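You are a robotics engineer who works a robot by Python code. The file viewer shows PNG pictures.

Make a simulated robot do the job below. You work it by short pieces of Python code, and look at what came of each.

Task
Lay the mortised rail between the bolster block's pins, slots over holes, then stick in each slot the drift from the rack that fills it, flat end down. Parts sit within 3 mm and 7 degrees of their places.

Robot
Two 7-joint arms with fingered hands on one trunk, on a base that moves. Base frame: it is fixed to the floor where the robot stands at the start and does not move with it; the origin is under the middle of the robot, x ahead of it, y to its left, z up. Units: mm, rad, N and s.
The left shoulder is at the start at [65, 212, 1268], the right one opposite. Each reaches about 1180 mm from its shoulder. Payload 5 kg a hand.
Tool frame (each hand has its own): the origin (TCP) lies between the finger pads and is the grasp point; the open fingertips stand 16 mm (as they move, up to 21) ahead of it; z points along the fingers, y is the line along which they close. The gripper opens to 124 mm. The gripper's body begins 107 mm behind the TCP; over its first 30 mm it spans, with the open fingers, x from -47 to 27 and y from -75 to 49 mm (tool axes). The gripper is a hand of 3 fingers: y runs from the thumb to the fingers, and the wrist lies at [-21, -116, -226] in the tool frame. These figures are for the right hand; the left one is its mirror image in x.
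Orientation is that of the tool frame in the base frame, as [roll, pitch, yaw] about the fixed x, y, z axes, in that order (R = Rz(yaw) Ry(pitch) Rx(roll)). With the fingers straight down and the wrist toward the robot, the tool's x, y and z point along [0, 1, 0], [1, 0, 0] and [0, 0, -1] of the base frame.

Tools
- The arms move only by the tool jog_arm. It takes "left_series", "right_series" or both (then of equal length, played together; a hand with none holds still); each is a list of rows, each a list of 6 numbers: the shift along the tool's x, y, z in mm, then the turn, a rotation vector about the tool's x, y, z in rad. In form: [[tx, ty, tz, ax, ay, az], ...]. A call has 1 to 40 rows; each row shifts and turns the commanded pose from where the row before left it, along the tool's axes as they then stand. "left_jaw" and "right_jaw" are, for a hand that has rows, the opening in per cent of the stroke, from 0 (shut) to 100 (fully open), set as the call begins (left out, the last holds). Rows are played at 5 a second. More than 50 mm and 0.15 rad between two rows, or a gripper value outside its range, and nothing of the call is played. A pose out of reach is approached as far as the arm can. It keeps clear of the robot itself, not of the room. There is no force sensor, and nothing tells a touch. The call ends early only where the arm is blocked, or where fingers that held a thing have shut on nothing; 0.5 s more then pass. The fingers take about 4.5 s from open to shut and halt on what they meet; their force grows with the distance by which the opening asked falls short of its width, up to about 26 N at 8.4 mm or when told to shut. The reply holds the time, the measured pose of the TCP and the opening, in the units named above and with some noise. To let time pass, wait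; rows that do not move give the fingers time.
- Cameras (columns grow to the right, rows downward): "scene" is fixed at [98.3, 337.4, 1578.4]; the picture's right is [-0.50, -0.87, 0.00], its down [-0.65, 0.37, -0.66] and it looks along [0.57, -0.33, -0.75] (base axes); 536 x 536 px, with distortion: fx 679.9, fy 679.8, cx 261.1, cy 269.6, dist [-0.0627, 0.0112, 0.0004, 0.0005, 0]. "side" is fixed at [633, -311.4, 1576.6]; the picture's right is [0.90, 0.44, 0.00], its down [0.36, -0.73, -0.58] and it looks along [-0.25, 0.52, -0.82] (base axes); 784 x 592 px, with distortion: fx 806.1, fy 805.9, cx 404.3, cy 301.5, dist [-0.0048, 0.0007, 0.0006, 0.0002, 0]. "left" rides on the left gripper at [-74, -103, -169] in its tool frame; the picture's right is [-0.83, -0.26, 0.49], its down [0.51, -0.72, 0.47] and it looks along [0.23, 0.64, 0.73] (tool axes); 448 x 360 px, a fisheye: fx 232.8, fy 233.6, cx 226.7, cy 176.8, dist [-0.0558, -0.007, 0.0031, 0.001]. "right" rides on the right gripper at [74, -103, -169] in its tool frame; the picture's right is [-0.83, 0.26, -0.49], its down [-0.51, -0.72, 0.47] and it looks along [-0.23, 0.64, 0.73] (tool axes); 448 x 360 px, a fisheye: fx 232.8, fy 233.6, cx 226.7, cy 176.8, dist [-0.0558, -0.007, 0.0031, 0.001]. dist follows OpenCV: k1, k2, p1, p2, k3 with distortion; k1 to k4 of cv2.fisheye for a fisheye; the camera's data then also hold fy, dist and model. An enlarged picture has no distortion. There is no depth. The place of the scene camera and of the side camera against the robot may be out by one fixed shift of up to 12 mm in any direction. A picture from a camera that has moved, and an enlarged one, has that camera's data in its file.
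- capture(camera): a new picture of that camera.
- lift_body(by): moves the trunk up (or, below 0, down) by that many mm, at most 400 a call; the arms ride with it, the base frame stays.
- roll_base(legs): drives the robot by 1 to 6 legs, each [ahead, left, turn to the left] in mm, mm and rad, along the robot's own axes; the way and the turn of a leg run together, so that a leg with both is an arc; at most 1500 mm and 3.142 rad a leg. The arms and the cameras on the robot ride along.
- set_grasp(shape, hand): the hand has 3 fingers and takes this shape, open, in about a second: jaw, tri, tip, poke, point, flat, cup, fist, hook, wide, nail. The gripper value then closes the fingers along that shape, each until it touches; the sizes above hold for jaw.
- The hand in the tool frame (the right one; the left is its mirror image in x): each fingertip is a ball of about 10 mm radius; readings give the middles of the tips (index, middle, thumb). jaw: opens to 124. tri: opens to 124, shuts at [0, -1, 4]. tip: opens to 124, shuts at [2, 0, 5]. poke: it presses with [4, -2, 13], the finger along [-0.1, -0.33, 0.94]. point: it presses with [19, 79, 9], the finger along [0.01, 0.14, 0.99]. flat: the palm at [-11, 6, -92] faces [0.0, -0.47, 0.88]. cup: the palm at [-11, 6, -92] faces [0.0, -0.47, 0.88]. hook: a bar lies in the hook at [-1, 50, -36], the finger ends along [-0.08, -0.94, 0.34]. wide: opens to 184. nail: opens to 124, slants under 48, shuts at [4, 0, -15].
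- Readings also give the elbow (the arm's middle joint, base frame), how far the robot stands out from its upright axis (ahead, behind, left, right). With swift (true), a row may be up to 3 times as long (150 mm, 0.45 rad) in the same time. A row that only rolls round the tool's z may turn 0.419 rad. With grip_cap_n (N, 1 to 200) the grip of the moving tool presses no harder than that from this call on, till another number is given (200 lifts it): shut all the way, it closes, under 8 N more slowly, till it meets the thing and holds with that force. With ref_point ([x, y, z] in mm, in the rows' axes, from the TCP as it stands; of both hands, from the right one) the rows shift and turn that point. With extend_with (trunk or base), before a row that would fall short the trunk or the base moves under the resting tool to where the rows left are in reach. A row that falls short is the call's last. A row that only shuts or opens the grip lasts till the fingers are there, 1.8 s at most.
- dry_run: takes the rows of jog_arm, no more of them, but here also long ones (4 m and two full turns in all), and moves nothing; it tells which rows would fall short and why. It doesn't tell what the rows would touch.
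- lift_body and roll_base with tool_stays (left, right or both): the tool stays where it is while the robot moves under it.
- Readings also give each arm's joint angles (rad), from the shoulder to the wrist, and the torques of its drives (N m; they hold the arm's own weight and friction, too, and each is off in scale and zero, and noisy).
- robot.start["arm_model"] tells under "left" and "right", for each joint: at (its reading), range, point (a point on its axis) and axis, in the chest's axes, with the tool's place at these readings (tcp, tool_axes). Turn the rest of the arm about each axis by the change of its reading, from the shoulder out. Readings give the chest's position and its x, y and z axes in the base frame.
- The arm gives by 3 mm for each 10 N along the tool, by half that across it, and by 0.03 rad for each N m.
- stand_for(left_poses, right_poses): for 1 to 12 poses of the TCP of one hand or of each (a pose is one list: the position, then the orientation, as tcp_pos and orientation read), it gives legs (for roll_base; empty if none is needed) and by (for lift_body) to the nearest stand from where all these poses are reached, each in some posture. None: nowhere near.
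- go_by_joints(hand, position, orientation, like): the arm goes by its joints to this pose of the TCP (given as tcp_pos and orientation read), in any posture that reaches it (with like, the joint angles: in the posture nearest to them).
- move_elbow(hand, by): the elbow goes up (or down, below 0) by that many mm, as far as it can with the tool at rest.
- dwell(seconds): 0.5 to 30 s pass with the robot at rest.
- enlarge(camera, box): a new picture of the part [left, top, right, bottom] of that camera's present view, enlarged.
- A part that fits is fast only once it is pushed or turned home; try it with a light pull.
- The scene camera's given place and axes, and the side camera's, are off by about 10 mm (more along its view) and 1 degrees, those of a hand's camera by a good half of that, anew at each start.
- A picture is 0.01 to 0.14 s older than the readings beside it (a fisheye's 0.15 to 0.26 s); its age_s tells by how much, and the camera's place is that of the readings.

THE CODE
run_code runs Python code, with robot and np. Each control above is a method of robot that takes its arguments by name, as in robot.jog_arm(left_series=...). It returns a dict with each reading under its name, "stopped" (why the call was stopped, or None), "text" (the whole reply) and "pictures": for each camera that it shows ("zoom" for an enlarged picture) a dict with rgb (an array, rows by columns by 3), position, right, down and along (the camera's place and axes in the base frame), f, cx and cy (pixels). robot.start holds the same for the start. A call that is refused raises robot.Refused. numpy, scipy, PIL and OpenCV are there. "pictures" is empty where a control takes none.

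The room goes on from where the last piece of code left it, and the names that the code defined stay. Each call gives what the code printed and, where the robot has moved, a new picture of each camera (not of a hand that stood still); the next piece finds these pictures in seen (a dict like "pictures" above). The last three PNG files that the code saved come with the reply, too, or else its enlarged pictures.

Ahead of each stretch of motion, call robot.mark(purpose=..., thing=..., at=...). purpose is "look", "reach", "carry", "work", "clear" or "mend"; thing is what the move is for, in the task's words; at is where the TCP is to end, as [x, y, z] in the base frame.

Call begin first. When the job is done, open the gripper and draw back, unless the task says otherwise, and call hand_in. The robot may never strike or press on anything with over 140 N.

Request:
begin()

```text
The code runs in /workdir/runs/start0.
time: 0.0
left_tcp_pos: [514.8, 312.8, 1053.8]
left_orientation: [-3.139, 0.0, 1.573]
left_finger_gap: 123.6
left_shape: jaw
left_fingertips: [[-9.3, 71.6, 3.9], [15.9, 71.2, 5.3], [0.2, -72.6, 2.3]]
left_joint angles: [0.689, 1.11, -0.04, 2.51, 0.96, -1.662, 0.829]
left_joint torques: [17.43, 24.05, 11.36, 2.03, -0.79, 0.86, 0.07]
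left_elbow: [152.5, 641.0, 1070.4]
right_tcp_pos: [594.1, -91.7, 1050.4]
right_orientation: [-3.141, 0.0, 1.569]
right_finger_gap: 123.7
right_shape: jaw
right_fingertips: [[9.6, 71.0, 4.1], [-15.3, 72.1, 5.2], [-0.3, -71.5, 2.7]]
right_joint angles: [1.241, 0.569, -0.698, 2.342, 0.602, -2.011, 1.005]
right_joint torques: [34.41, 4.61, 14.91, 3.73, -1.7, 0.59, -0.11]
right_elbow: [385.3, -450.8, 1003.2]
trunk travel left (down, up): [-461.0, 103.0]
robot x, y, heading: [0.2, 0.7, 0.003]
stands out: [690.0, 260.0, 735.0, 543.0]
chest position: [46.8, 0.1, 1276.4]
chest axes: [[0.9092, 0.0, -0.4163], [0.0, 1.0, 0.0], [0.4163, 0.0, 0.9092]]
at 0 s; pictures: scene, right, left, side
```

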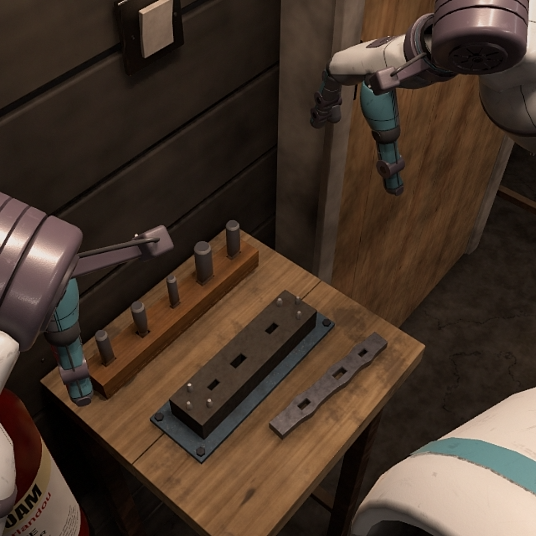

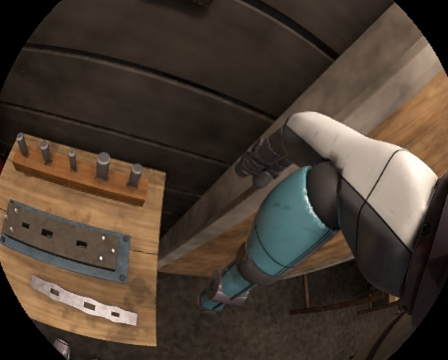

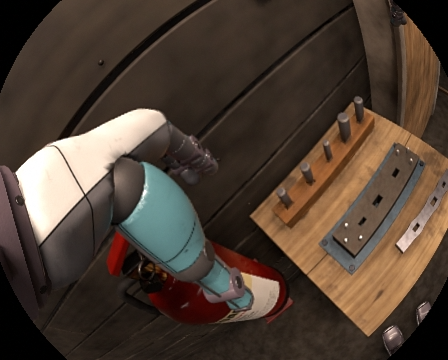

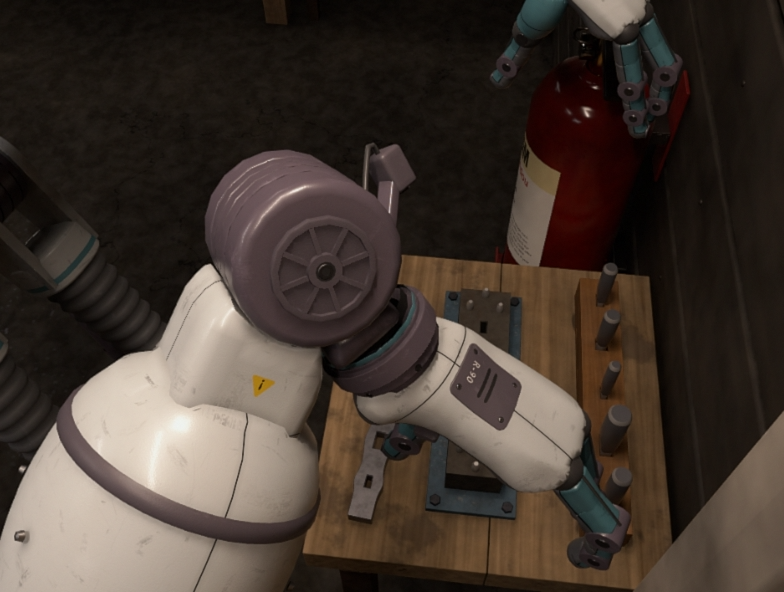

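```python
from PIL import Image
import cv2, json
print(robot.start.keys())
for k,v in robot.start['pictures'].items():
    print(k,{a:(b if a!='rgb' else b.shape) for a,b in v.items()})
print(robot.start['arm_model'])
Z={}
def zoom(name,cam,box):
    r=robot.enlarge(camera=cam,box=box)
    p=r['pictures']['zoom']; Z[name]=p
    Image.fromarray(p['rgb']).save(name+'.png')
    print(name,{a:(b if a!='rgb' else b.shape) for a,b in p.items()})
    return p
zoom('s_rack','scene',[80,205,280,405])
zoom('s_block','scene',[145,275,345,475])
zoom('s_rail','scene',[260,315,400,455])
```

```text
dict_keys(['stopped', 'text', 'time', 'left_tcp_pos', 'left_orientation', 'left_finger_gap', 'left_shape', 'left_fingertips', 'left_joint angles', 'left_joint torques', 'left_elbow', 'right_tcp_pos', 'right_orientation', 'right_finger_gap', 'right_shape', 'right_fingertips', 'right_joint angles', 'right_joint torques', 'right_elbow', 'trunk travel left (down, up)', 'robot x, y, heading', 'stands out', 'chest position', 'chest axes', 'pictures', 'arm_model'])
scene {'position': array([  98.3,  337.4, 1578.4]), 'right': array([-0.4983, -0.867 ,  0.    ]), 'down': array([-0.6522,  0.3749, -0.6588]), 'along': array([ 0.5712, -0.3283, -0.7523]), 'f': 679.9, 'cx': 261.1, 'cy': 269.6, 'fy': 679.8, 'dist': array([-0.0627,  0.0112,  0.0004,  0.0005,  0.    ]), 'model': 'radial', 'age_s': 0.047, 'rgb': (536, 536, 3)}
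right {'position': array([ 490.5,  -16. , 1217.4]), 'right': array([ 0.2618, -0.83  ,  0.4924]), 'down': array([-0.7217, -0.5071, -0.4711]), 'along': array([ 0.6407, -0.2322, -0.7318]), 'f': 232.8, 'cx': 226.7, 'cy': 176.8, 'fy': 233.6, 'dist': array([-0.0558, -0.007 ,  0.0031,  0.001 ]), 'model': 'fisheye', 'age_s': 0.216, 'rgb': (360, 448, 3)}
left {'position': array([ 411.5,  239.7, 1224.6]), 'right': array([-0.2635, -0.8305, -0.4907]), 'down': array([-0.7223,  0.5071, -0.4704]), 'along': array([ 0.6394,  0.2304, -0.7335]), 'f': 232.8, 'cx': 226.7, 'cy': 176.8, 'fy': 233.6, 'dist': array([-0.0558, -0.007 ,  0.0031,  0.001 ]), 'model': 'fisheye', 'age_s': 0.208, 'rgb': (360, 448, 3)}
side {'position': array([ 633. , -311.4, 1576.6]), 'right': array([0.8971, 0.4418, 0.    ]), 'down': array([ 0.3608, -0.7327, -0.577 ]), 'along': array([-0.2549,  0.5176, -0.8167]), 'f': 806.1, 'cx': 404.3, 'cy': 301.5, 'fy': 805.9, 'dist': array([-0.0048,  0.0007,  0.0006,  0.0002,  0.    ]), 'model': 'radial', 'age_s': 0.053, 'rgb': (592, 784, 3)}
{'left': {'at': [0.6901, 1.1109, -0.04084, 2.50996, 0.95923, -1.66208, 0.82903], 'range': [[-1.15192, 2.96706], [-0.40143, 2.56563], [-2.56563, 2.56563], [0.03491, 2.51327], [-2.86234, 2.86234], [-2.00713, 2.00713], [-3.00197, 3.00197]], 'point': [[20.0, 127.9, 0.0], [20.0, 211.7, 0.0], [60.6, 340.3, -49.1], [183.7, 639.8, -141.9], [246.7, 554.5, -41.8], [318.9, 334.1, 148.9], [367.3, 334.1, 122.7]], 'axis': [[0.0, -1.0, 0.0], [0.7711, 0.0, 0.6367], [-0.2826, -0.8961, 0.3423], [0.5386, -0.4435, -0.7164], [-0.2405, 0.7339, -0.6352], [-0.3519, -0.6758, -0.6476], [-0.8789, 0.0006, 0.477]], 'slides': [False, False, False, False, False, False, False], 'tcp': [517.8, 312.6, -8.2], 'tool_axes': [[0.0003, 1.0, -0.0005], [0.9099, -0.0001, 0.4148], [0.4148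, -0.0006, -0.9099]]}, 'right': {'at': [1.24023, 0.56915, -0.69848, 2.3431, 0.60266, -2.00992, 1.00496], 'range': [[-1.15192, 2.96706], [-0.40143, 2.56563], [-2.56563, 2.56563], [0.03491, 2.51327], [-2.86234, 2.86234], [-2.00713, 2.00713], [-3.00197, 3.00197]], 'point': [[20.0, -128.0, 0.0], [20.0, -211.7, 0.0], [134.3, -289.1, -39.2], [421.9, -450.1, -108.8], [436.6, -342.4, -11.6], [393.6, -113.0, 177.3], [442.0, -113.0, 151.2]], 'axis': [[0.0, -1.0, 0.0], [-0.3245, 0.0, -0.9459], [0.7967, -0.539, -0.2733], [-0.1818, -0.6451, 0.7421], [-0.1431, 0.764, 0.6291], [0.4017, -0.5361, 0.7425], [0.8796, 0.0, -0.4758]], 'slides': [False, False, False, False, False, False, False], 'tcp': [592.7, -91.7, 20.4], 'tool_axes': [[0.0, 1.0, 0.0], [0.9093, 0.0, 0.4161], [0.4161, 0.0, -0.9093]]}}
s_rack {'position': array([  98.3,  337.4, 1578.4]), 'right': array([-0.4983, -0.867 ,  0.    ]), 'down': array([-0.6522,  0.3749, -0.6588]), 'along': array([ 0.5712, -0.3283, -0.7523]), 'f': 1810.0, 'cx': 485.6, 'cy': 172.9, 'age_s': 0.047, 'rgb': (536, 536, 3)}
s_block {'position': array([  98.3,  337.4, 1578.4]), 'right': array([-0.4983, -0.867 ,  0.    ]), 'down': array([-0.6522,  0.3749, -0.6588]), 'along': array([ 0.5712, -0.3283, -0.7523]), 'f': 1807.7, 'cx': 311.3, 'cy': -14.4, 'age_s': 0.047, 'rgb': (536, 536, 3)}
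s_rail {'position': array([  98.3,  337.4, 1578.4]), 'right': array([-0.4983, -0.867 ,  0.    ]), 'down': array([-0.6522,  0.3749, -0.6588]), 'along': array([ 0.5712, -0.3283, -0.7523]), 'f': 2580.5, 'cx': 4.7, 'cy': -172.5, 'age_s': 0.047, 'rgb': (536, 536, 3)}
at 0 s; pictures: s_rack.png, s_block.png, s_rail.png
```

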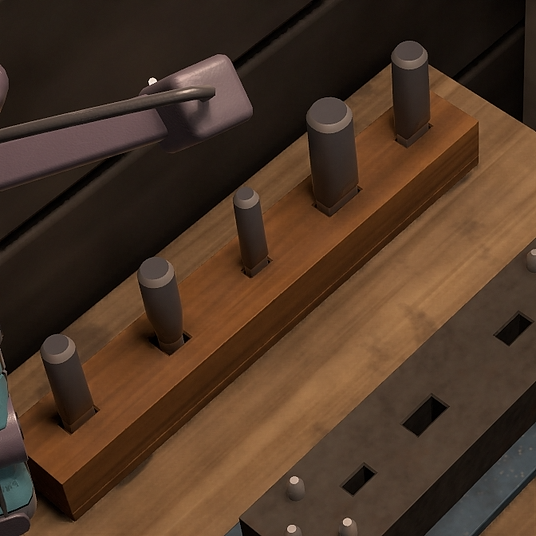

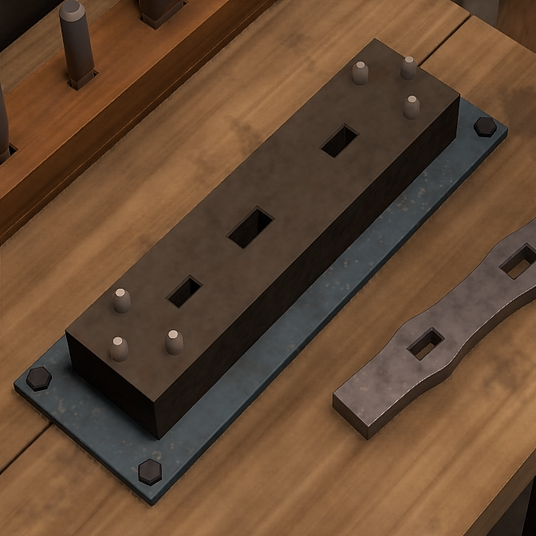

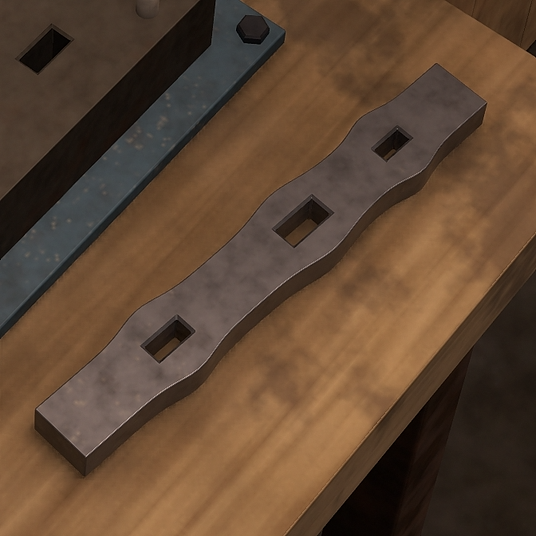

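```python
zoom('d_rack','side',[520,250,784,560])
zoom('d_near','side',[320,380,560,560])
zoom('d_far','side',[420,250,560,355])
```

```text
d_rack {'position': array([ 633. , -311.4, 1576.6]), 'right': array([0.8971, 0.4418, 0.    ]), 'down': array([ 0.3608, -0.7327, -0.577 ]), 'along': array([-0.2549,  0.5176, -0.8167]), 'f': 1535.7, 'cx': 5.6, 'cy': 98.3, 'age_s': 0.053, 'rgb': (591, 784, 3)}
d_near {'position': array([ 633. , -311.4, 1576.6]), 'right': array([0.8971, 0.4418, 0.    ]), 'down': array([ 0.3608, -0.7327, -0.577 ]), 'along': array([-0.2549,  0.5176, -0.8167]), 'f': 2633.1, 'cx': 275.3, 'cy': -255.1, 'age_s': 0.053, 'rgb': (591, 784, 3)}
d_far {'position': array([ 633. , -311.4, 1576.6]), 'right': array([0.8971, 0.4418, 0.    ]), 'down': array([ 0.3608, -0.7327, -0.577 ]), 'along': array([-0.2549,  0.5176, -0.8167]), 'f': 4515.1, 'cx': -88.2, 'cy': 290.1, 'age_s': 0.053, 'rgb': (591, 784, 3)}
at 0 s; pictures: d_rack.png, d_near.png, d_far.png
```

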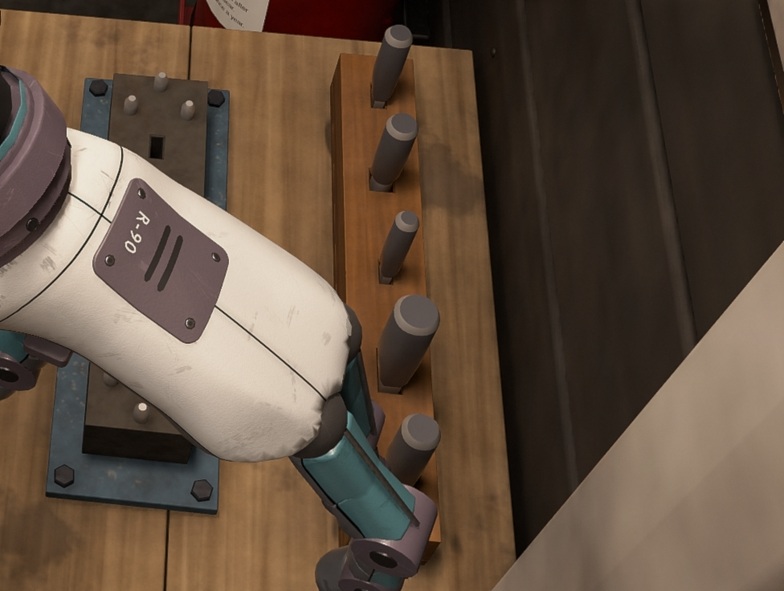

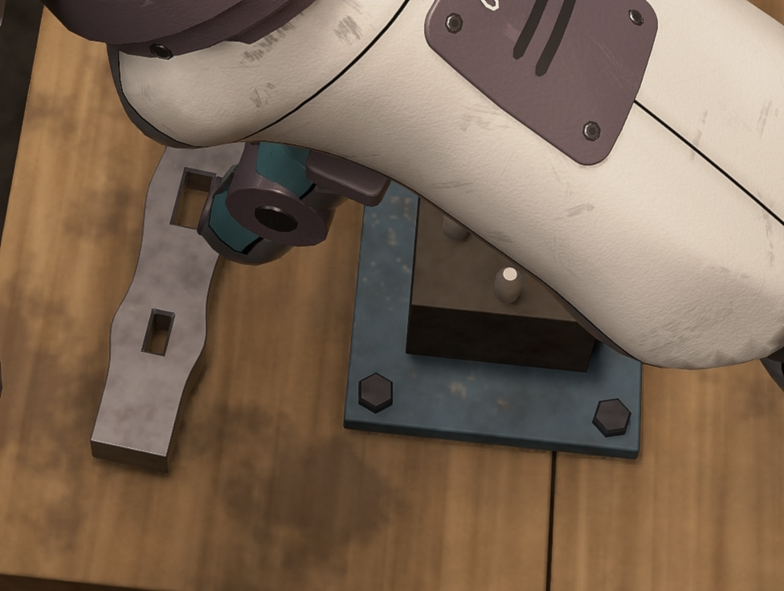

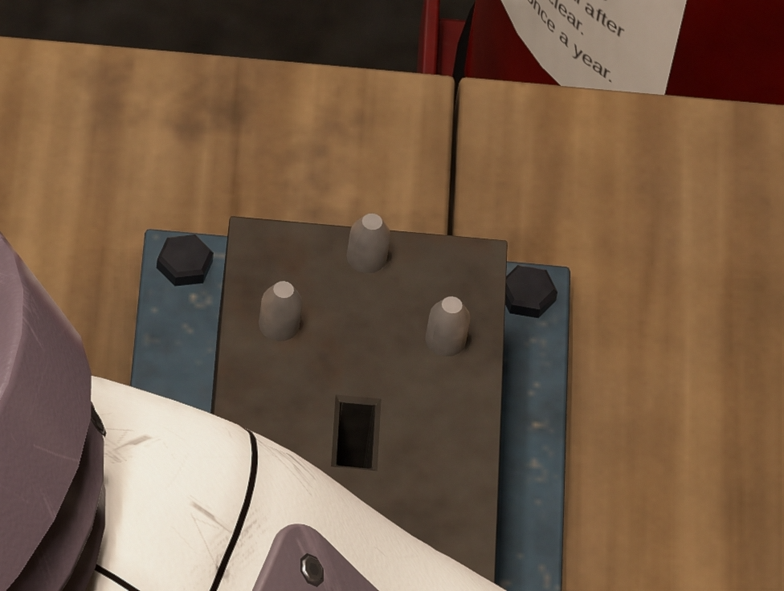

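```python
zoom('r_all','right',[0,120,180,350])
zoom('l_all','left',[250,80,448,300])
zoom('r_rack','right',[5,120,155,215])
```

```text
r_all {'position': array([ 490.5,  -16. , 1217.4]), 'right': array([ 0.2618, -0.83  ,  0.4924]), 'down': array([-0.7217, -0.5071, -0.4711]), 'along': array([ 0.6407, -0.2322, -0.7318]), 'f': 172.7, 'cx': 370.2, 'cy': 77.4, 'age_s': 0.216, 'rgb': (448, 448, 3)}
l_all {'position': array([ 411.5,  239.7, 1224.6]), 'right': array([-0.2635, -0.8305, -0.4907]), 'down': array([-0.7223,  0.5071, -0.4704]), 'along': array([ 0.6394,  0.2304, -0.7335]), 'f': 151.1, 'cx': 123.8, 'cy': 123.8, 'age_s': 0.208, 'rgb': (448, 448, 3)}
r_rack {'position': array([ 490.5,  -16. , 1217.4]), 'right': array([ 0.2618, -0.83  ,  0.4924]), 'down': array([-0.7217, -0.5071, -0.4711]), 'along': array([ 0.6407, -0.2322, -0.7318]), 'f': 326.7, 'cx': 552.5, 'cy': 248.3, 'age_s': 0.216, 'rgb': (448, 448, 3)}
at 0 s; pictures: r_all.png, l_all.png, r_rack.png
```

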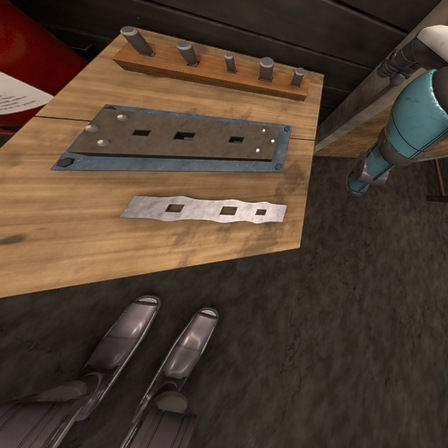

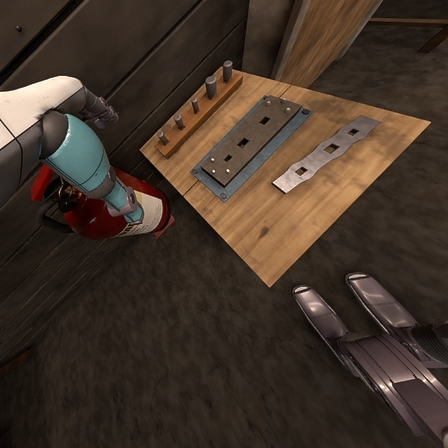

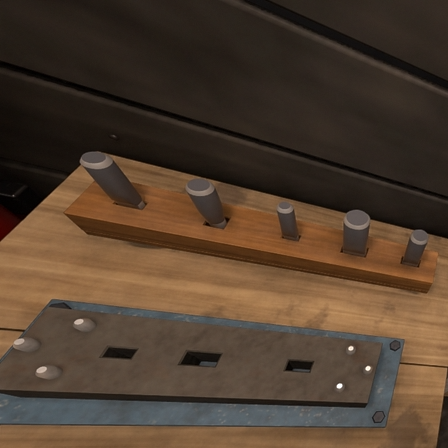

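```python
from scipy.spatial.transform import Rotation as Rot
from scipy.optimize import least_squares
np.set_printoptions(precision=2,suppress=True,linewidth=160)
def camR(p):
    M=np.array([p['right'],p['down'],p['along']],float).T
    U,S,Vt=np.linalg.svd(M); return U@Vt
def nrm(p,uv):
    u,v=uv
    x=(u-p['cx'])/p['f']; y=(v-p['cy'])/p.get('fy',p['f'])
    if 'dist' in p:
        K=np.eye(3)
        if p['model']=='fisheye':
            x,y=cv2.fisheye.undistortPoints(np.array([[[x,y]]],float),K,np.array(p['dist'],float)).ravel()
        else:
            x,y=cv2.undistortPoints(np.array([[[x,y]]],float),K,np.array(p['dist'],float)).ravel()
    return np.array([x,y,1.0])
def ray(p,uv):
    d=camR(p)@nrm(p,uv); return np.array(p['position'],float),d/np.linalg.norm(d)
def tri(obs):
    A=np.zeros((3,3));b=np.zeros(3);rs=[]
    for n,uv in obs:
        o,d=ray(Z[n],uv); rs.append((o,d)); M=np.eye(3)-np.outer(d,d);A+=M;b+=M@o
    X=np.linalg.solve(A,b)
    return X,[round(float(np.linalg.norm(np.cross(X-o,d))),1) for o,d in rs]
for k,v in robot.start['pictures'].items(): Z[k+'0']=v
print('pinLend',tri([('s_block',(117,342)),('d_far',(372,221.5))]))
print('pinLnear',tri([('s_block',(173,334.5)),('d_far',(283.5,289.5))]))
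print('pinLfar',tri([('s_block',(120,293)),('d_far',(452,305))]))
print('pinRend',tri([('s_block',(409.5,60)),('d_near',(510,274))]))
print('pinLfar r',tri([('s_block',(120,293)),('d_far',(452,305)),('r_rack',(79,323))]))
print('pinRend r',tri([('s_block',(409.5,60)),('d_near',(510,274)),('r_rack',(368,369))]))
for a,b,c in [((57,345),(398,33),(94,158)),((154,267),(403,123),(200,186)),((245,193),(407,218),(285,205)),((328,111),(417,310),(357,217)),((409,51),(422,428),(420,235))]:
    print(tri([('s_rack',a),('d_rack',b)]),tri([('s_rack',a),('d_rack',b),('r_rack',c)]))
print('rail',tri([('s_rail',(487,102)),('d_near',(91,441))]),tri([('s_rail',(437,63)),('d_near',(167,456))]))
zoom('s_d12','scene',[85,290,175,380])
zoom('s_d345','scene',[160,215,255,315])
zoom('d_d123','side',[545,260,675,405])
```

```text
pinLend (array([490.68, 201.63, 865.51]), [9.6, 9.6])
pinLnear (array([481.71, 178.41, 865.93]), [9.4, 9.4])
pinLfar (array([512.37, 189.6 , 866.17]), [9.6, 9.6])
pinRend (array([561.41,   5.39, 869.49]), [8.4, 8.4])
pinLfar r (array([513.12, 186.88, 862.14]), [12.0, 8.3, 6.5])
pinRend r (array([560.08,   2.97, 869.28]), [11.0, 5.9, 5.4])
(array([605.2 , 259.5 , 905.49]), [10.7, 10.7]) (array([607.46, 257.27, 899.68]), [13.2, 9.9, 7.4])
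(array([626.35, 203.37, 903.98]), [10.7, 10.7]) (array([627.76, 200.33, 898.54]), [13.9, 9.0, 8.2])
(array([646.34, 146.97, 904.69]), [10.6, 10.6]) (array([647.17, 143.83, 900.81]), [13.5, 8.6, 7.2])
(array([666.13,  91.52, 915.76]), [10.1, 10.1]) (array([666.1 ,  88.33, 912.63]), [13.3, 7.6, 7.1])
(array([686.51,  35.13, 912.78]), [9.7, 9.7]) (array([685.53,  32.18, 910.21]), [13.1, 6.6, 7.2])
rail (array([466.47, -79.55, 825.91]), [7.5, 7.5]) (array([488.7 , -73.84, 826.53]), [7.5, 7.5])
s_d12 {'position': array([  98.3,  337.4, 1578.4]), 'right': array([-0.5 , -0.87,  0.  ]), 'down': array([-0.65,  0.37, -0.66]), 'along': array([ 0.57, -0.33, -0.75]), 'f': 4007.8, 'cx': 1044.2, 'cy': -119.7, 'age_s': 0.047, 'rgb': (536, 536, 3)}
s_d345 {'position': array([  98.3,  337.4, 1578.4]), 'right': array([-0.5 , -0.87,  0.  ]), 'down': array([-0.65,  0.37, -0.66]), 'along': array([ 0.57, -0.33, -0.75]), 'f': 3635.2, 'cx': 555.2, 'cy': 292.6, 'age_s': 0.047, 'rgb': (536, 536, 3)}
d_d123 {'position': array([ 633. , -311.4, 1576.6]), 'right': array([0.9 , 0.44, 0.  ]), 'down': array([ 0.36, -0.73, -0.58]), 'along': array([-0.25,  0.52, -0.82]), 'f': 3285.0, 'cx': -446.6, 'cy': 169.5, 'age_s': 0.053, 'rgb': (591, 784, 3)}
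at 0 s; pictures: s_d12.png, s_d345.png, d_d123.png
```

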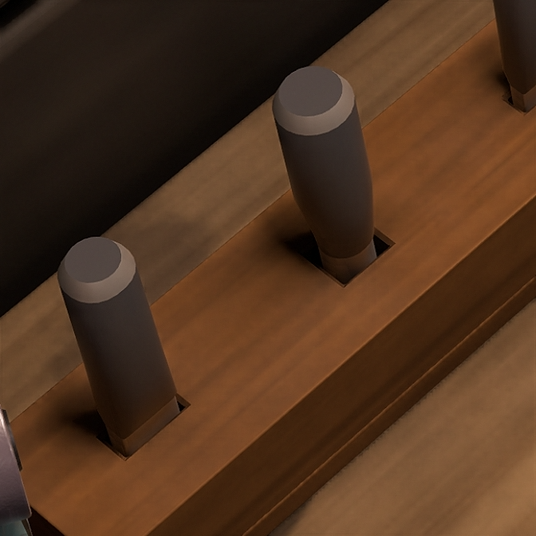

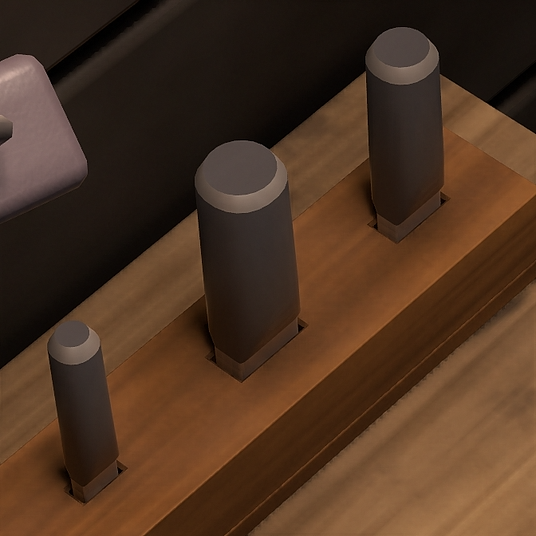

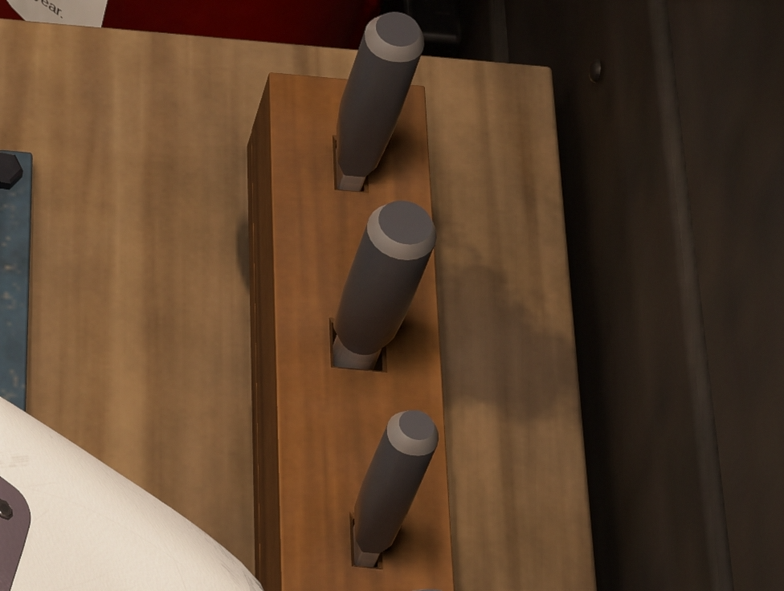

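```python
def zoom(name,cam,box,save=True):
    r=robot.enlarge(camera=cam,box=[float(b) for b in box])
    p=r['pictures']['zoom']; p['cam']=cam; Z[name]=p
    if save: Image.fromarray(p['rgb']).save(name+'.png')
    return r
r=zoom('s_rh','scene',[290,40,450,200])
print(r['text'])
zoom('d_lh','side',[480,0,690,155])
zoom('r_f','right',[170,120,330,330]);
```

```text
3.29 times; it has an f, cx and cy of its own
at 0 s; pictures: s_rh.png, d_lh.png, r_f.png
```

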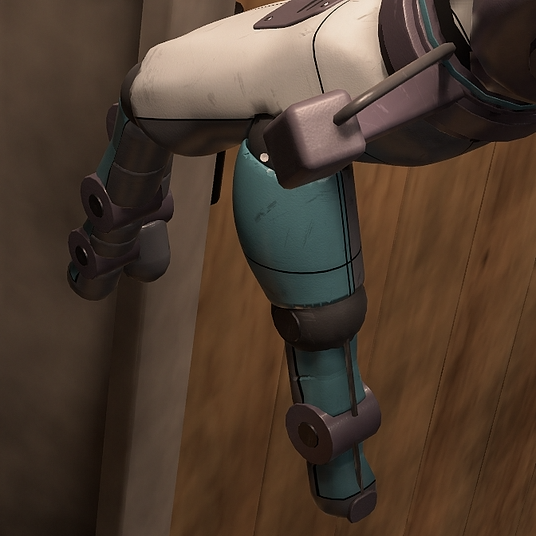

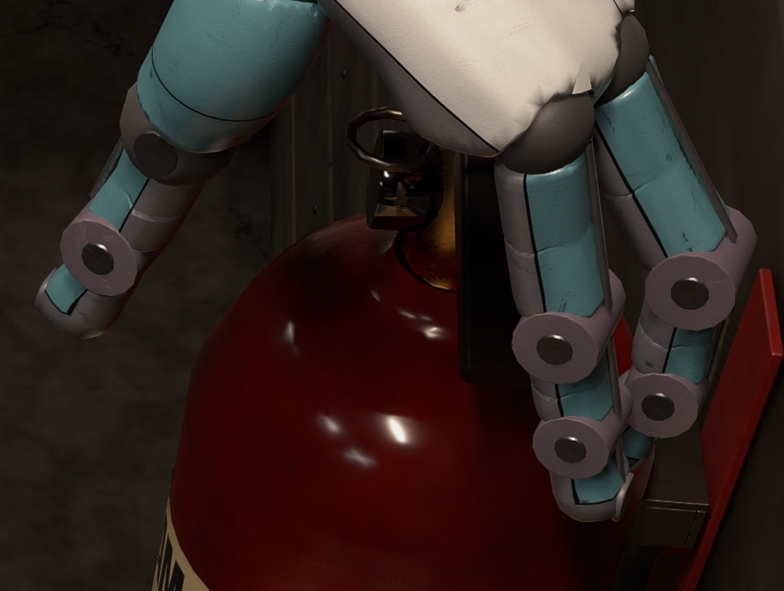

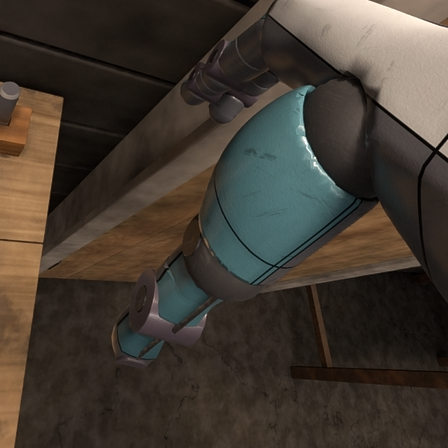

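```python
zoom('l_block','left',[315,135,435,280])
zoom('l_rack','left',[265,90,385,230])
zoom('r_block','right',[50,215,160,345]);
```

```text
at 0 s; pictures: l_block.png, l_rack.png, r_block.png
```

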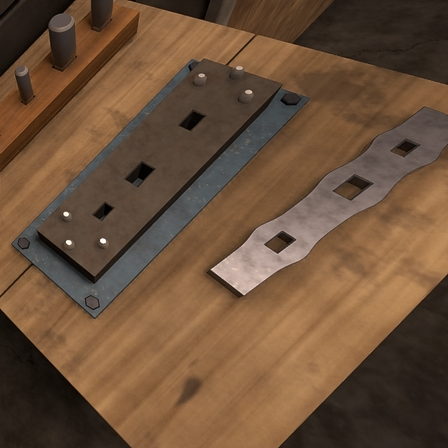

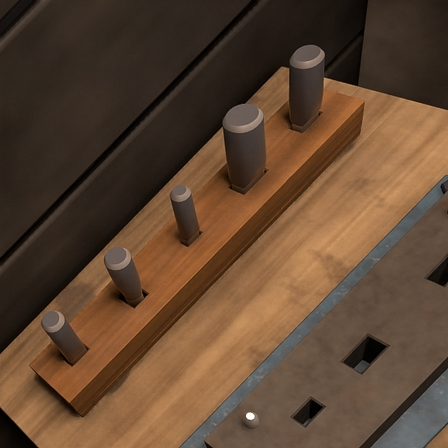

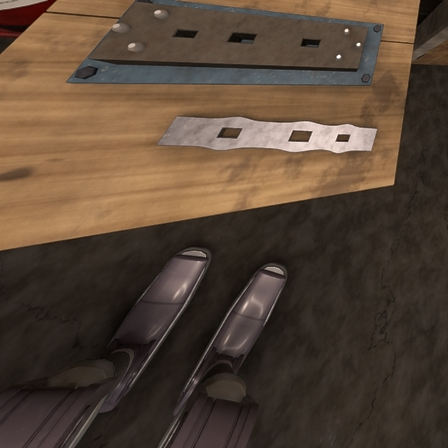

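```python
for i in range(4):
    r=robot.capture(camera='right')
    if i==0: print(r['text'], r.keys())
    p=r['pictures']['right']
    print(r.get('time'),r.get('right_tcp_pos'),r.get('right_orientation'),p['position'],list(p['right']),list(p['along']))
r=robot.dry_run(right_series=[[0,0,1,0,0,0]])
print(r)
```

```text
taken dict_keys(['stopped', 'text', 'taken', 'pictures'])
None None None [ 490.5  -16.  1217.4] [np.float64(0.2618), np.float64(-0.83), np.float64(0.4924)] [np.float64(0.6407), np.float64(-0.2322), np.float64(-0.7318)]
None None None [ 490.5  -16.  1217.4] [np.float64(0.2618), np.float64(-0.83), np.float64(0.4924)] [np.float64(0.6407), np.float64(-0.2322), np.float64(-0.7318)]
None None None [ 490.5  -16.  1217.4] [np.float64(0.2618), np.float64(-0.83), np.float64(0.4924)] [np.float64(0.6407), np.float64(-0.2322), np.float64(-0.7318)]
None None None [ 490.5  -16.  1217.4] [np.float64(0.2618), np.float64(-0.83), np.float64(0.4924)] [np.float64(0.6407), np.float64(-0.2322), np.float64(-0.7318)]
{'stopped': None, 'text': 'every row is in reach\nright fingertips at the last pose, as now bent (base frame): [[665.0, -83.0, 1044.0], [666.0, -108.0, 1043.0], [522.0, -92.0, 1046.0]]', 'every row is in reach': '', 'right fingertips at the last pose, as now bent (base frame)': [[665.0, -83.0, 1044.0], [666.0, -108.0, 1043.0], [522.0, -92.0, 1046.0]], 'pictures': {}}
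at 0 s; pictures: scene, side
```

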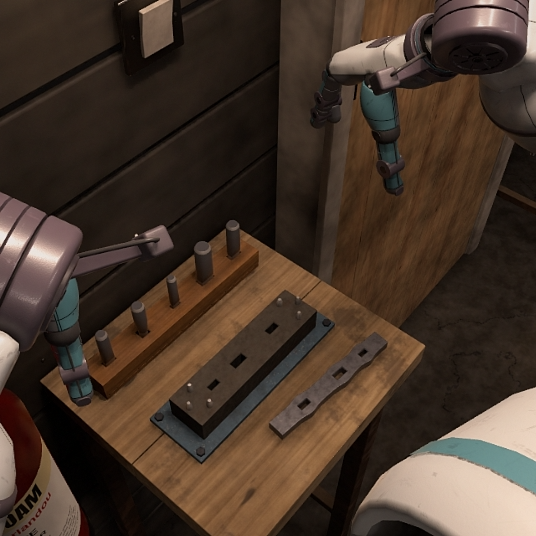

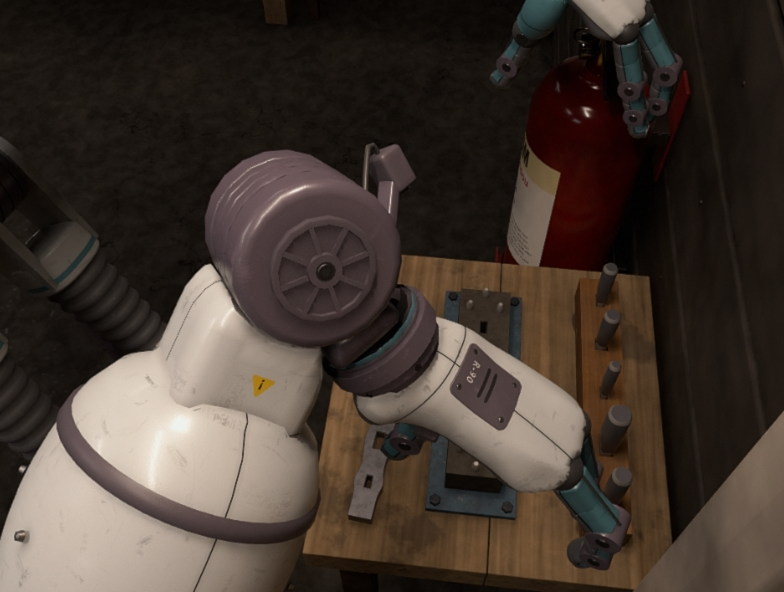

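```python
for n in Z:
    if 'cam' not in Z[n]:
        Z[n]['cam']={'s':'scene','d':'side','r':'right','l':'left'}[n[0]] if '_' in n else n[:-1]
    Z[n]['shot']=0
P=dict(bx=526,by=103,th=0.35,zb=853,bw=28,bl=110,qw=42,ql=125,zq=820,zp=866,pe=104,pu=16,pv=86,
 h1=58,h2=18,h3=-48,hw1=4,hw2=6,hw3=5,hl1=8,hl2=11,hl3=9,
 kx=646,ky=147,thk=.35,zk=850,kw=20,kl=150,
 rx=440,ry=15,thr=.35,zr=826,rw=12,rl=98,s1=-58,s2=-18,s3=48,sw1=4,sw2=6,sw3=5,sl1=8,sl2=11,sl3=9,
 tu0=-170,tu1=170,tv0=-170,tv1=170,zt=813)
for i,X in enumerate([(605,258,903),(626,202,903),(646,146,903),(666,90,914),(686,34,912)]):
    for a,x in zip('xyz',X): P[f'd{i+1}{a}']=x
PRI={}
for c in ['scene','side','left','right']:
    for k in range(6):
        P[f'{c}{k}']=0.
        PRI[f'{c}{k}']=(0,([8,8,11,.011,.011,.011] if c in('scene','side') else [3.5,3.5,5,.006,.006,.006])[k])
def fr(x,y,th,u,v,z):
    c,s=np.cos(th),np.sin(th); return np.array([x+c*u-s*v,y+s*u+c*v,z])
def model(P):
    B=lambda u,v,z:fr(P['bx'],P['by'],P['th'],u,v,z)
    K=lambda u,v,z:fr(P['kx'],P['ky'],P['thk'],u,v,z)
    Rl=lambda u,v,z:fr(P['rx'],P['ry'],P['thr'],u,v,z)
    M={}
    for S,sv in (('L',1),('R',-1)):
        M['p'+S+'e']=B(0,sv*P['pe'],P['zp'])
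        for N,su in (('n',-1),('f',1)):
            M['p'+S+N]=B(su*P['pu'],sv*P['pv'],P['zp'])
            M['b'+S+N]=B(su*P['bw'],sv*P['bl'],P['zb'])
            M['B'+S+N]=B(su*P['bw'],sv*P['bl'],P['zq'])
            M['q'+S+N]=B(su*P['qw'],sv*P['ql'],P['zq'])
            M['Q'+S+N]=B(su*P['qw'],sv*P['ql'],P['zt'])
            M['k'+S+N]=K(su*P['kw'],sv*P['kl'],P['zk'])
            M['r'+S+N]=Rl(su*P['rw'],sv*P['rl'],P['zr'])
            M['R'+S+N]=Rl(su*P['rw'],sv*P['rl'],P['zt'])
            M['t'+S+N]=B(P['tu1' if su>0 else 'tu0'],P['tv1' if sv>0 else 'tv0'],P['zt'])
            for i in '123':
                M['h'+i+S+N]=B(su*P['hw'+i],P['h'+i]+sv*P['hl'+i],P['zb'])
                M['s'+i+S+N]=Rl(su*P['sw'+i],P['s'+i]+sv*P['sl'+i],P['zr'])
    for i in '12345': M['d'+i]=np.array([P['d'+i+a] for a in 'xyz'])
    return M
def campose(p,P):
    c=p['cam']; R0=p.get('_R')
    if R0 is None: R0=p['_R']=camR(p)
    d=np.array([P[f'{c}{k}'] for k in range(6)])
    key=f"{c}_s{p.get('shot')}_"
    if key+'0' in P: d=d+np.array([P[key+str(k)] for k in range(6)])
    return np.array(p['position'],float)+R0@d[:3], R0@Rot.from_rotvec(d[3:]).as_matrix()
def proj(p,X,P_=None,pose=None):
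    o,R=pose if pose is not None else campose(p,P_ or P)
    Xc=(np.atleast_2d(X)-o)@R
    xy=Xc[:,:2]/Xc[:,2:]
    if 'dist' in p:
        r=np.linalg.norm(xy,axis=1,keepdims=True)+1e-12; k=p['dist']
        if p['model']=='fisheye':
            t=np.arctan(r); xy=xy/r*t*(1+k[0]*t**2+k[1]*t**4+k[2]*t**6+k[3]*t**8)
        else:
            x,y=xy[:,:1],xy[:,1:]
            g=1+k[0]*r**2+k[1]*r**4+k[4]*r**6
            xy=np.hstack([x*g+2*k[2]*x*y+k[3]*(r*r+2*x*x),y*g+k[2]*(r*r+2*y*y)+2*k[3]*x*y])
    uv=xy*[p['f'],p.get('fy',p['f'])]+[p['cx'],p['cy']]
    return uv if np.ndim(X)>1 else uv[0]
def ray(p,uv):
    o,R=campose(p,P); d=R@nrm(p,uv); return o,d/np.linalg.norm(d)
def onz(n,uv,z):
    o,d=ray(Z[n],uv); return o+d*(z-o[2])/d[2]
OBS={
's_block':dict(pLe=(117,342),pLn=(173,334.5),pLf=(120,293),pRe=(409.5,60),pRn=(413,98.5),pRf=(361,65),bLn=(155,402),bLf=(65,331),bRn=(461,95),bRf=(376,38),qLn=(153,500),qLf=(13,384),qRn=(508,128),rLn=(367,427),rLf=(333,394),BLn=(159,441),
  h1Lf=(165,298),h1Ln=(179,309),h1Rn=(203,284),h1Rf=(190,274),h2Lf=(227,236),h2Ln=(244,249),h2Rn=(275,217),h2Rf=(258,205),h3Lf=(319,148),h3Ln=(334,159),h3Rn=(360,133),h3Rf=(345,123)),
's_rack':dict(d1=(57,345),d2=(154,267),d3=(245,193),d4=(328,111),d5=(409,51),kRn=(479,121),kLn=(63,485)),
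's_rail':dict(rLn=(85,457),rLf=(35,409),rRn=(487,102),rRf=(437,63),RLn=(85,476),s3Lf=(140,346),s3Ln=(160,363),s3Rn=(196,331),s3Rf=(177,314),s2Lf=(272,229),s2Ln=(294,248),s2Rn=(334,213),s2Rf=(312,193),s1Lf=(371,149),s1Ln=(387,163),s1Rn=(414,138),s1Rf=(398,126)),
'd_far':dict(pLe=(372,221.5),pLn=(283.5,289.5),pLf=(452,305),bLn=(230,216),bLf=(507,240),qLn=(146,229),qLf=(570,267),h1Ln=(335,395),h1Lf=(381,399),h1Rf=(377,471),h1Rn=(331,466)),
'd_near':dict(pRe=(510,274),bRn=(410,304),qRn=(345,421),qRf=(639,450),rRn=(91,441),rRf=(167,456),RRn=(92,457),RRf=(167,472),BRn=(406,353),BRf=(587,371),QRn=(344,428),QRf=(638,458)),
'd_rack':dict(d1=(398,33),d2=(403,123),d3=(407,218),d4=(417,310),d5=(422,428),kLn=(341,53),kLf=(413,59),tLf=(472,50)),
'l_block':dict(pLe=(68,242),pLn=(102,240),pLf=(65.5,214),pRe=(239,68.5),pRn=(249,92),pRf=(202,75),bLn=(97,277),bLf=(37,230),bRn=(283,84),bRf=(202,58),qLn=(96,317),qLf=(11,243),qRn=(309,97),rLn=(245,294),rLf=(209,269),rRf=(424,107)),
'l_rack':dict(d1=(52,319),d2=(117,256),d3=(180,191),d4=(243,115),d5=(308,54),kRn=(365,100),kLn=(70,404),kLf=(30,366),tRf=(283,67)),
'l_all':dict(tLn=(270,288),tRn=(431,122),tLf=(139,150)),
'r_rack':dict(pLe=(19,342),pLn=(42,371),pLf=(79,323),pRe=(368,369),pRn=(339,386),pRf=(351,349),d1=(94,158),d2=(200,186),d3=(285,205),d4=(357,217),d5=(420,235)),
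'r_block':dict(rLn=(159,144),rLf=(177,116),rRn=(372,151),rRf=(377,128),qLn=(66,82),qRn=(372,85),qRf=(383,24),tRn=(394,185)),
'r_f':dict(tRf=(63,97)),
}
EDG={}
EXTRA=[]
def resid(P,detail=False):
    M=model(P); out=[]; D={}
    for n in set(OBS)|set(EDG):
        p=Z[n]; pose=campose(p,P)
        if OBS.get(n):
            o=OBS[n]
            e=proj(p,np.array([M[k] for k in o]),pose=pose)-np.array(list(o.values()))
            out.append(e.ravel()/1.0); D[n]=dict(zip(o,np.round(e,1).tolist()))
        for (a,b,pts) in EDG.get(n,[]):
            A,B_=proj(p,np.array([M[a],M[b]]),pose=pose); t=(B_-A)/np.linalg.norm(B_-A)
            e=(pts-A)@np.array([-t[1],t[0]]); out.append(e/0.5); D.setdefault(n,{})[a+'-'+b]=np.round(e,1).tolist()
    for f in EXTRA: out.append(f(P))
    if detail: return D
    e=np.concatenate(out); e=np.sign(e)*np.sqrt(8*(np.sqrt(1+(e/2)**2)-1))
    return np.concatenate([e,[(P[k]-m)/s for k,(m,s) in PRI.items()]])
def solve():
    global P,SD
    ks=list(P); x0=np.array([P[k] for k in ks],float)
    f=lambda x:np.concatenate([resid(dict(zip(ks,x))),(x-x0)*1e-3])
    s=least_squares(f,x0,x_scale='jac',method='lm')
    P=dict(zip(ks,s.x)); SD=dict(zip(ks,np.sqrt(np.diag(np.linalg.inv(s.jac.T@s.jac)))))
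    print('cost',s.cost,len(s.fun))
def show(keys=None):
    print(', '.join(f"{k}={P[k]:.{4 if abs(P[k])<1 else 1}f}({SD[k]:.2g})" for k in (keys or P)))
solve(); show()
for n,d in resid(P,True).items(): print(n,{k:v for k,v in d.items() if np.abs(v).max()>1.2})
```

```text
cost 46.411837881121436 373
bx=525.8(3), by=104.3(2.5), th=0.3386(0.0036), zb=843.0(5.9), bw=28.1(0.34), bl=112.2(1.3), qw=45.0(0.54), ql=135.3(1.6), zq=804.4(6.3), zp=854.8(5.8), pe=105.2(1.2), pu=16.6(0.22), pv=86.6(1), h1=62.3(0.74), h2=15.6(0.34), h3=-50.4(0.66), hw1=4.5(0.11), hw2=5.4(0.27), hw3=4.9(0.27), hl1=8.5(0.15), hl2=11.4(0.29), hl3=10.1(0.3), kx=649.5(3.9), ky=147.2(2.7), thk=0.3400(0.0042), zk=832.4(6.1), kw=21.9(0.41), kl=151.0(1.8), rx=451.6(2.8), ry=20.7(2.7), thr=0.2268(0.0038), zr=810.4(6.2), rw=11.7(0.17), rl=100.3(1.2), s1=-62.4(0.78), s2=-16.2(0.32), s3=50.2(0.62), sw1=3.7(0.19), sw2=5.2(0.19), sw3=4.5(0.18), sl1=7.2(0.22), sl2=10.2(0.23), sl3=8.7(0.21), tu0=-160.5(2), tu1=199.4(2.4), tv0=-190.2(2.3), tv1=189.9(2.4), zt=797.1(6.4), d1x=608.6(3.6), d1y=261.0(3.1), d1z=894.1(5.4), d2x=629.2(3.7), d2y=204.1(2.8), d2z=891.3(5.4), d3x=649.1(3.9), d3y=147.3(2.6), d3z=891.4(5.4), d4x=668.5(4), d4y=90.8(2.6), d4z=902.0(5.3), d5x=688.8(4.2), d5y=33.7(2.7), d5z=897.5(5.4), scene0=5.0(3.7), scene1=1.8(3.8), scene2=5.0(6.3), scene3=-0.0122(0.0036), scene4=0.0038(0.0036), scene5=0.0055(0.0032), side0=-0.9170(3.4), side1=2.7(4), side2=-7.7(6.6), side3=0.0020(0.0025), side4=0.0100(0.0028), side5=0.0081(0.0032), left0=1.5(2.6), left1=1.2(2.7), left2=-0.4586(3.2), left3=0.0029(0.0033), left4=0.0049(0.003), left5=-0.0030(0.0032), right0=-0.9008(2.6), right1=-3.0(2.5), right2=-1.2(3.4), right3=0.0020(0.0037), right4=-0.0097(0.0036), right5=0.0011(0.0037)
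r_rack {}
l_rack {}
r_f {}
d_near {'qRn': [-0.3, -1.8], 'RRn': [1.3, -0.8], 'QRf': [-1.4, 0.5]}
s_rail {}
s_block {'bLf': [-0.1, -1.5], 'bRf': [-1.9, -0.2], 'qLn': [-1.3, 0.2]}
d_rack {'d3': [1.3, -0.5]}
l_block {'bLn': [-1.8, -0.6], 'rLn': [-1.8, 0.7]}
s_rack {}
r_block {'rLn': [-1.6, 0.3], 'qRn': [-1.3, -0.0]}
d_far {}
l_all {}
at 0 s; pictures: none, as the robot has not moved
```

```python
AM=robot.start['arm_model']
last=robot.start
def fk(hand,q,rd=None):
    rd=rd or last
    m=AM[hand]; R=np.eye(3); t=np.zeros(3); pts=[]
    for i in range(7):
        a=np.array(m['axis'][i]); a=a/np.linalg.norm(a); p=np.array(m['point'][i])
        pts.append(R@p+t)
        Ri=Rot.from_rotvec(a*(q[i]-m['at'][i])).as_matrix()
        t=R@(p-Ri@p)+t; R=R@Ri
    C=np.array(rd['chest axes']).T; c=np.array(rd['chest position'])
    return c+C@(R@np.array(m['tcp'])+t), C@R@np.array(m['tool_axes']).T, c+np.array(pts)@C.T
def Rth(th): return Rot.from_euler('xyz',[np.pi,0,np.pi/2+th]).as_matrix()
def ik(hand,pos,R,q0,w=3.):
    rg=np.array(AM[hand]['range'])
    def f(q):
        p,Rq,_=fk(hand,q)
        mid=rg.mean(1); h=(rg[:,1]-rg[:,0])/2
        return np.r_[p-pos,300*Rot.from_matrix(Rq.T@R).as_rotvec(),w*(q-q0),1.5*((q-mid)/h)**8]
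    s=least_squares(f,np.clip(q0,rg[:,0]+1e-3,rg[:,1]-1e-3),bounds=(rg[:,0],rg[:,1]))
    return s.x,np.linalg.norm(s.fun[:6])
q=np.array(last['right_joint angles'])
p0=np.array([594.2,-91.6,1048.5]); p1=np.array([451.6,20.7,900]); p2=np.array([451.6,20.7,815]); p3=np.array([526,104,900])
th1=P['thr']+np.pi
path=[(p0+(p1-p0)*s,th1*s) for s in np.linspace(0,1,9)]+[(p2,th1)]+[(p1+(p3-p1)*s,th1+(P['th']-th1)*s) for s in np.linspace(0,1,9)]+[(np.array([526,104,861]),P['th']),(np.array([649,147,885]),P['th']),(np.array([505,163,960]),P['th'])]
for pos,th in path:
    q,e=ik('right',pos,Rth(th),q); pts=fk('right',q)[2]
    print(pos.round(),round(np.degrees(th)),q,round(e,1),'elbow',pts[3].round(),'wrist',pts[5].round())
def rows_between(poses):
    rows=[]
    for (pa,Ra),(pb,Rb) in zip(poses[:-1],poses[1:]):
        rows.append([float(x) for x in np.r_[Ra.T@(pb-pa),Rot.from_matrix(Ra.T@Rb).as_rotvec()]])
    return rows
print(robot.dry_run(right_series=rows_between([(p,Rth(t)) for p,t in path]))['text'])
```

```text
[ 594.  -92. 1048.] 0 [ 1.33  0.64 -0.8   2.34  0.68 -1.94  1.1 ] 0.0 elbow [ 391. -478. 1039.] wrist [ 478. -113. 1274.]
[ 576.  -78. 1030.] 24 [ 1.27  0.73 -0.78  2.36  0.84 -1.66  0.77] 0.0 elbow [ 361. -513. 1040.] wrist [ 479. -144. 1255.]
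[ 559.  -64. 1011.] 48 [ 1.23  0.77 -0.77  2.32  1.05 -1.46  0.36] 0.0 elbow [ 342. -528. 1037.] wrist [ 497. -164. 1237.]
[541. -49. 993.] 72 [ 1.22  0.76 -0.77  2.24  1.29 -1.4  -0.08] 0.0 elbow [ 342. -522. 1030.] wrist [ 526. -166. 1218.]
[523. -35. 974.] 96 [ 1.23  0.7  -0.81  2.15  1.49 -1.46 -0.49] 0.0 elbow [ 357. -500. 1019.] wrist [ 557. -148. 1200.]
[505. -21. 956.] 121 [ 1.26  0.62 -0.88  2.07  1.64 -1.59 -0.85] 0.0 elbow [ 381. -467. 1013.] wrist [ 582. -110. 1181.]
[487.  -7. 937.] 145 [ 1.32  0.54 -0.99  1.99  1.73 -1.73 -1.16] 0.0 elbow [ 409. -432. 1017.] wrist [ 594.  -57. 1163.]
[469.   7. 919.] 169 [ 1.42  0.47 -1.16  1.94  1.79 -1.84 -1.46] 0.0 elbow [ 441. -399. 1038.] wrist [ 587.    5. 1144.]
[452.  21. 900.] 193 [ 1.55  0.4  -1.38  1.93  1.82 -1.89 -1.76] 0.0 elbow [ 477. -365. 1075.] wrist [ 559.   67. 1126.]
[452.  21. 815.] 193 [ 1.51  0.4  -1.51  1.85  1.72 -1.79 -1.87] 0.0 elbow [ 467. -366. 1057.] wrist [ 559.   67. 1041.]
[452.  21. 900.] 193 [ 1.65  0.41 -1.49  1.93  1.88 -1.79 -1.79] 0.0 elbow [ 491. -370. 1114.] wrist [ 559.   67. 1126.]
[461.  31. 900.] 171 [ 1.63  0.47 -1.45  1.92  1.89 -1.62 -1.53] 0.0 elbow [ 479. -397. 1111.] wrist [ 578.   35. 1126.]
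[470.  42. 900.] 150 [ 1.6   0.54 -1.42  1.95  1.84 -1.43 -1.26] 0.0 elbow [ 462. -425. 1105.] wrist [ 581.    1. 1126.]
[480.  52. 900.] 128 [ 1.57  0.6  -1.39  2.01  1.72 -1.25 -0.93] 0.0 elbow [ 445. -451. 1099.] wrist [ 567.  -26. 1126.]
[489.  62. 900.] 106 [ 1.53  0.64 -1.36  2.09  1.51 -1.11 -0.52] 0.0 elbow [ 428. -470. 1091.] wrist [ 541.  -43. 1126.]
[498.  73. 900.] 84 [ 1.46  0.65 -1.32  2.17  1.2  -1.09 -0.05] 0.0 elbow [ 414. -474. 1069.] wrist [ 508.  -44. 1126.]
[507.  83. 900.] 63 [ 1.38  0.61 -1.26  2.23  0.87 -1.21  0.41] 0.0 elbow [ 405. -458. 1037.] wrist [ 473.  -30. 1126.]
[517.  94. 900.] 41 [ 1.31  0.53 -1.24  2.26  0.61 -1.44  0.79] 0.0 elbow [ 405. -423. 1004.] wrist [ 443.    1. 1126.]
[526. 104. 900.] 19 [ 1.28  0.41 -1.25  2.25  0.41 -1.7   1.12] 0.0 elbow [ 413. -373.  980.] wrist [ 424.   45. 1126.]
[526 104 861] 19 [ 1.25  0.43 -1.29  2.21  0.36 -1.64  1.12] 0.0 elbow [ 399. -381.  968.] wrist [ 424.   45. 1087.]
[649 147 885] 19 [ 1.36  0.32 -1.22  1.91  0.47 -1.52  1.  ] 0.0 elbow [ 447. -329. 1002.] wrist [ 547.   88. 1111.]
[505 163 960] 19 [ 1.41  0.26 -1.27  2.23  0.5  -1.84  1.22] 0.0 elbow [ 463. -300. 1015.] wrist [ 403.  104. 1186.]
every row is in reach
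right fingertips at the last pose, as now bent (base frame): [[569.0, 195.0, 956.0], [578.0, 172.0, 955.0], [437.0, 139.0, 958.0]]
at 0 s; pictures: scene, side
```

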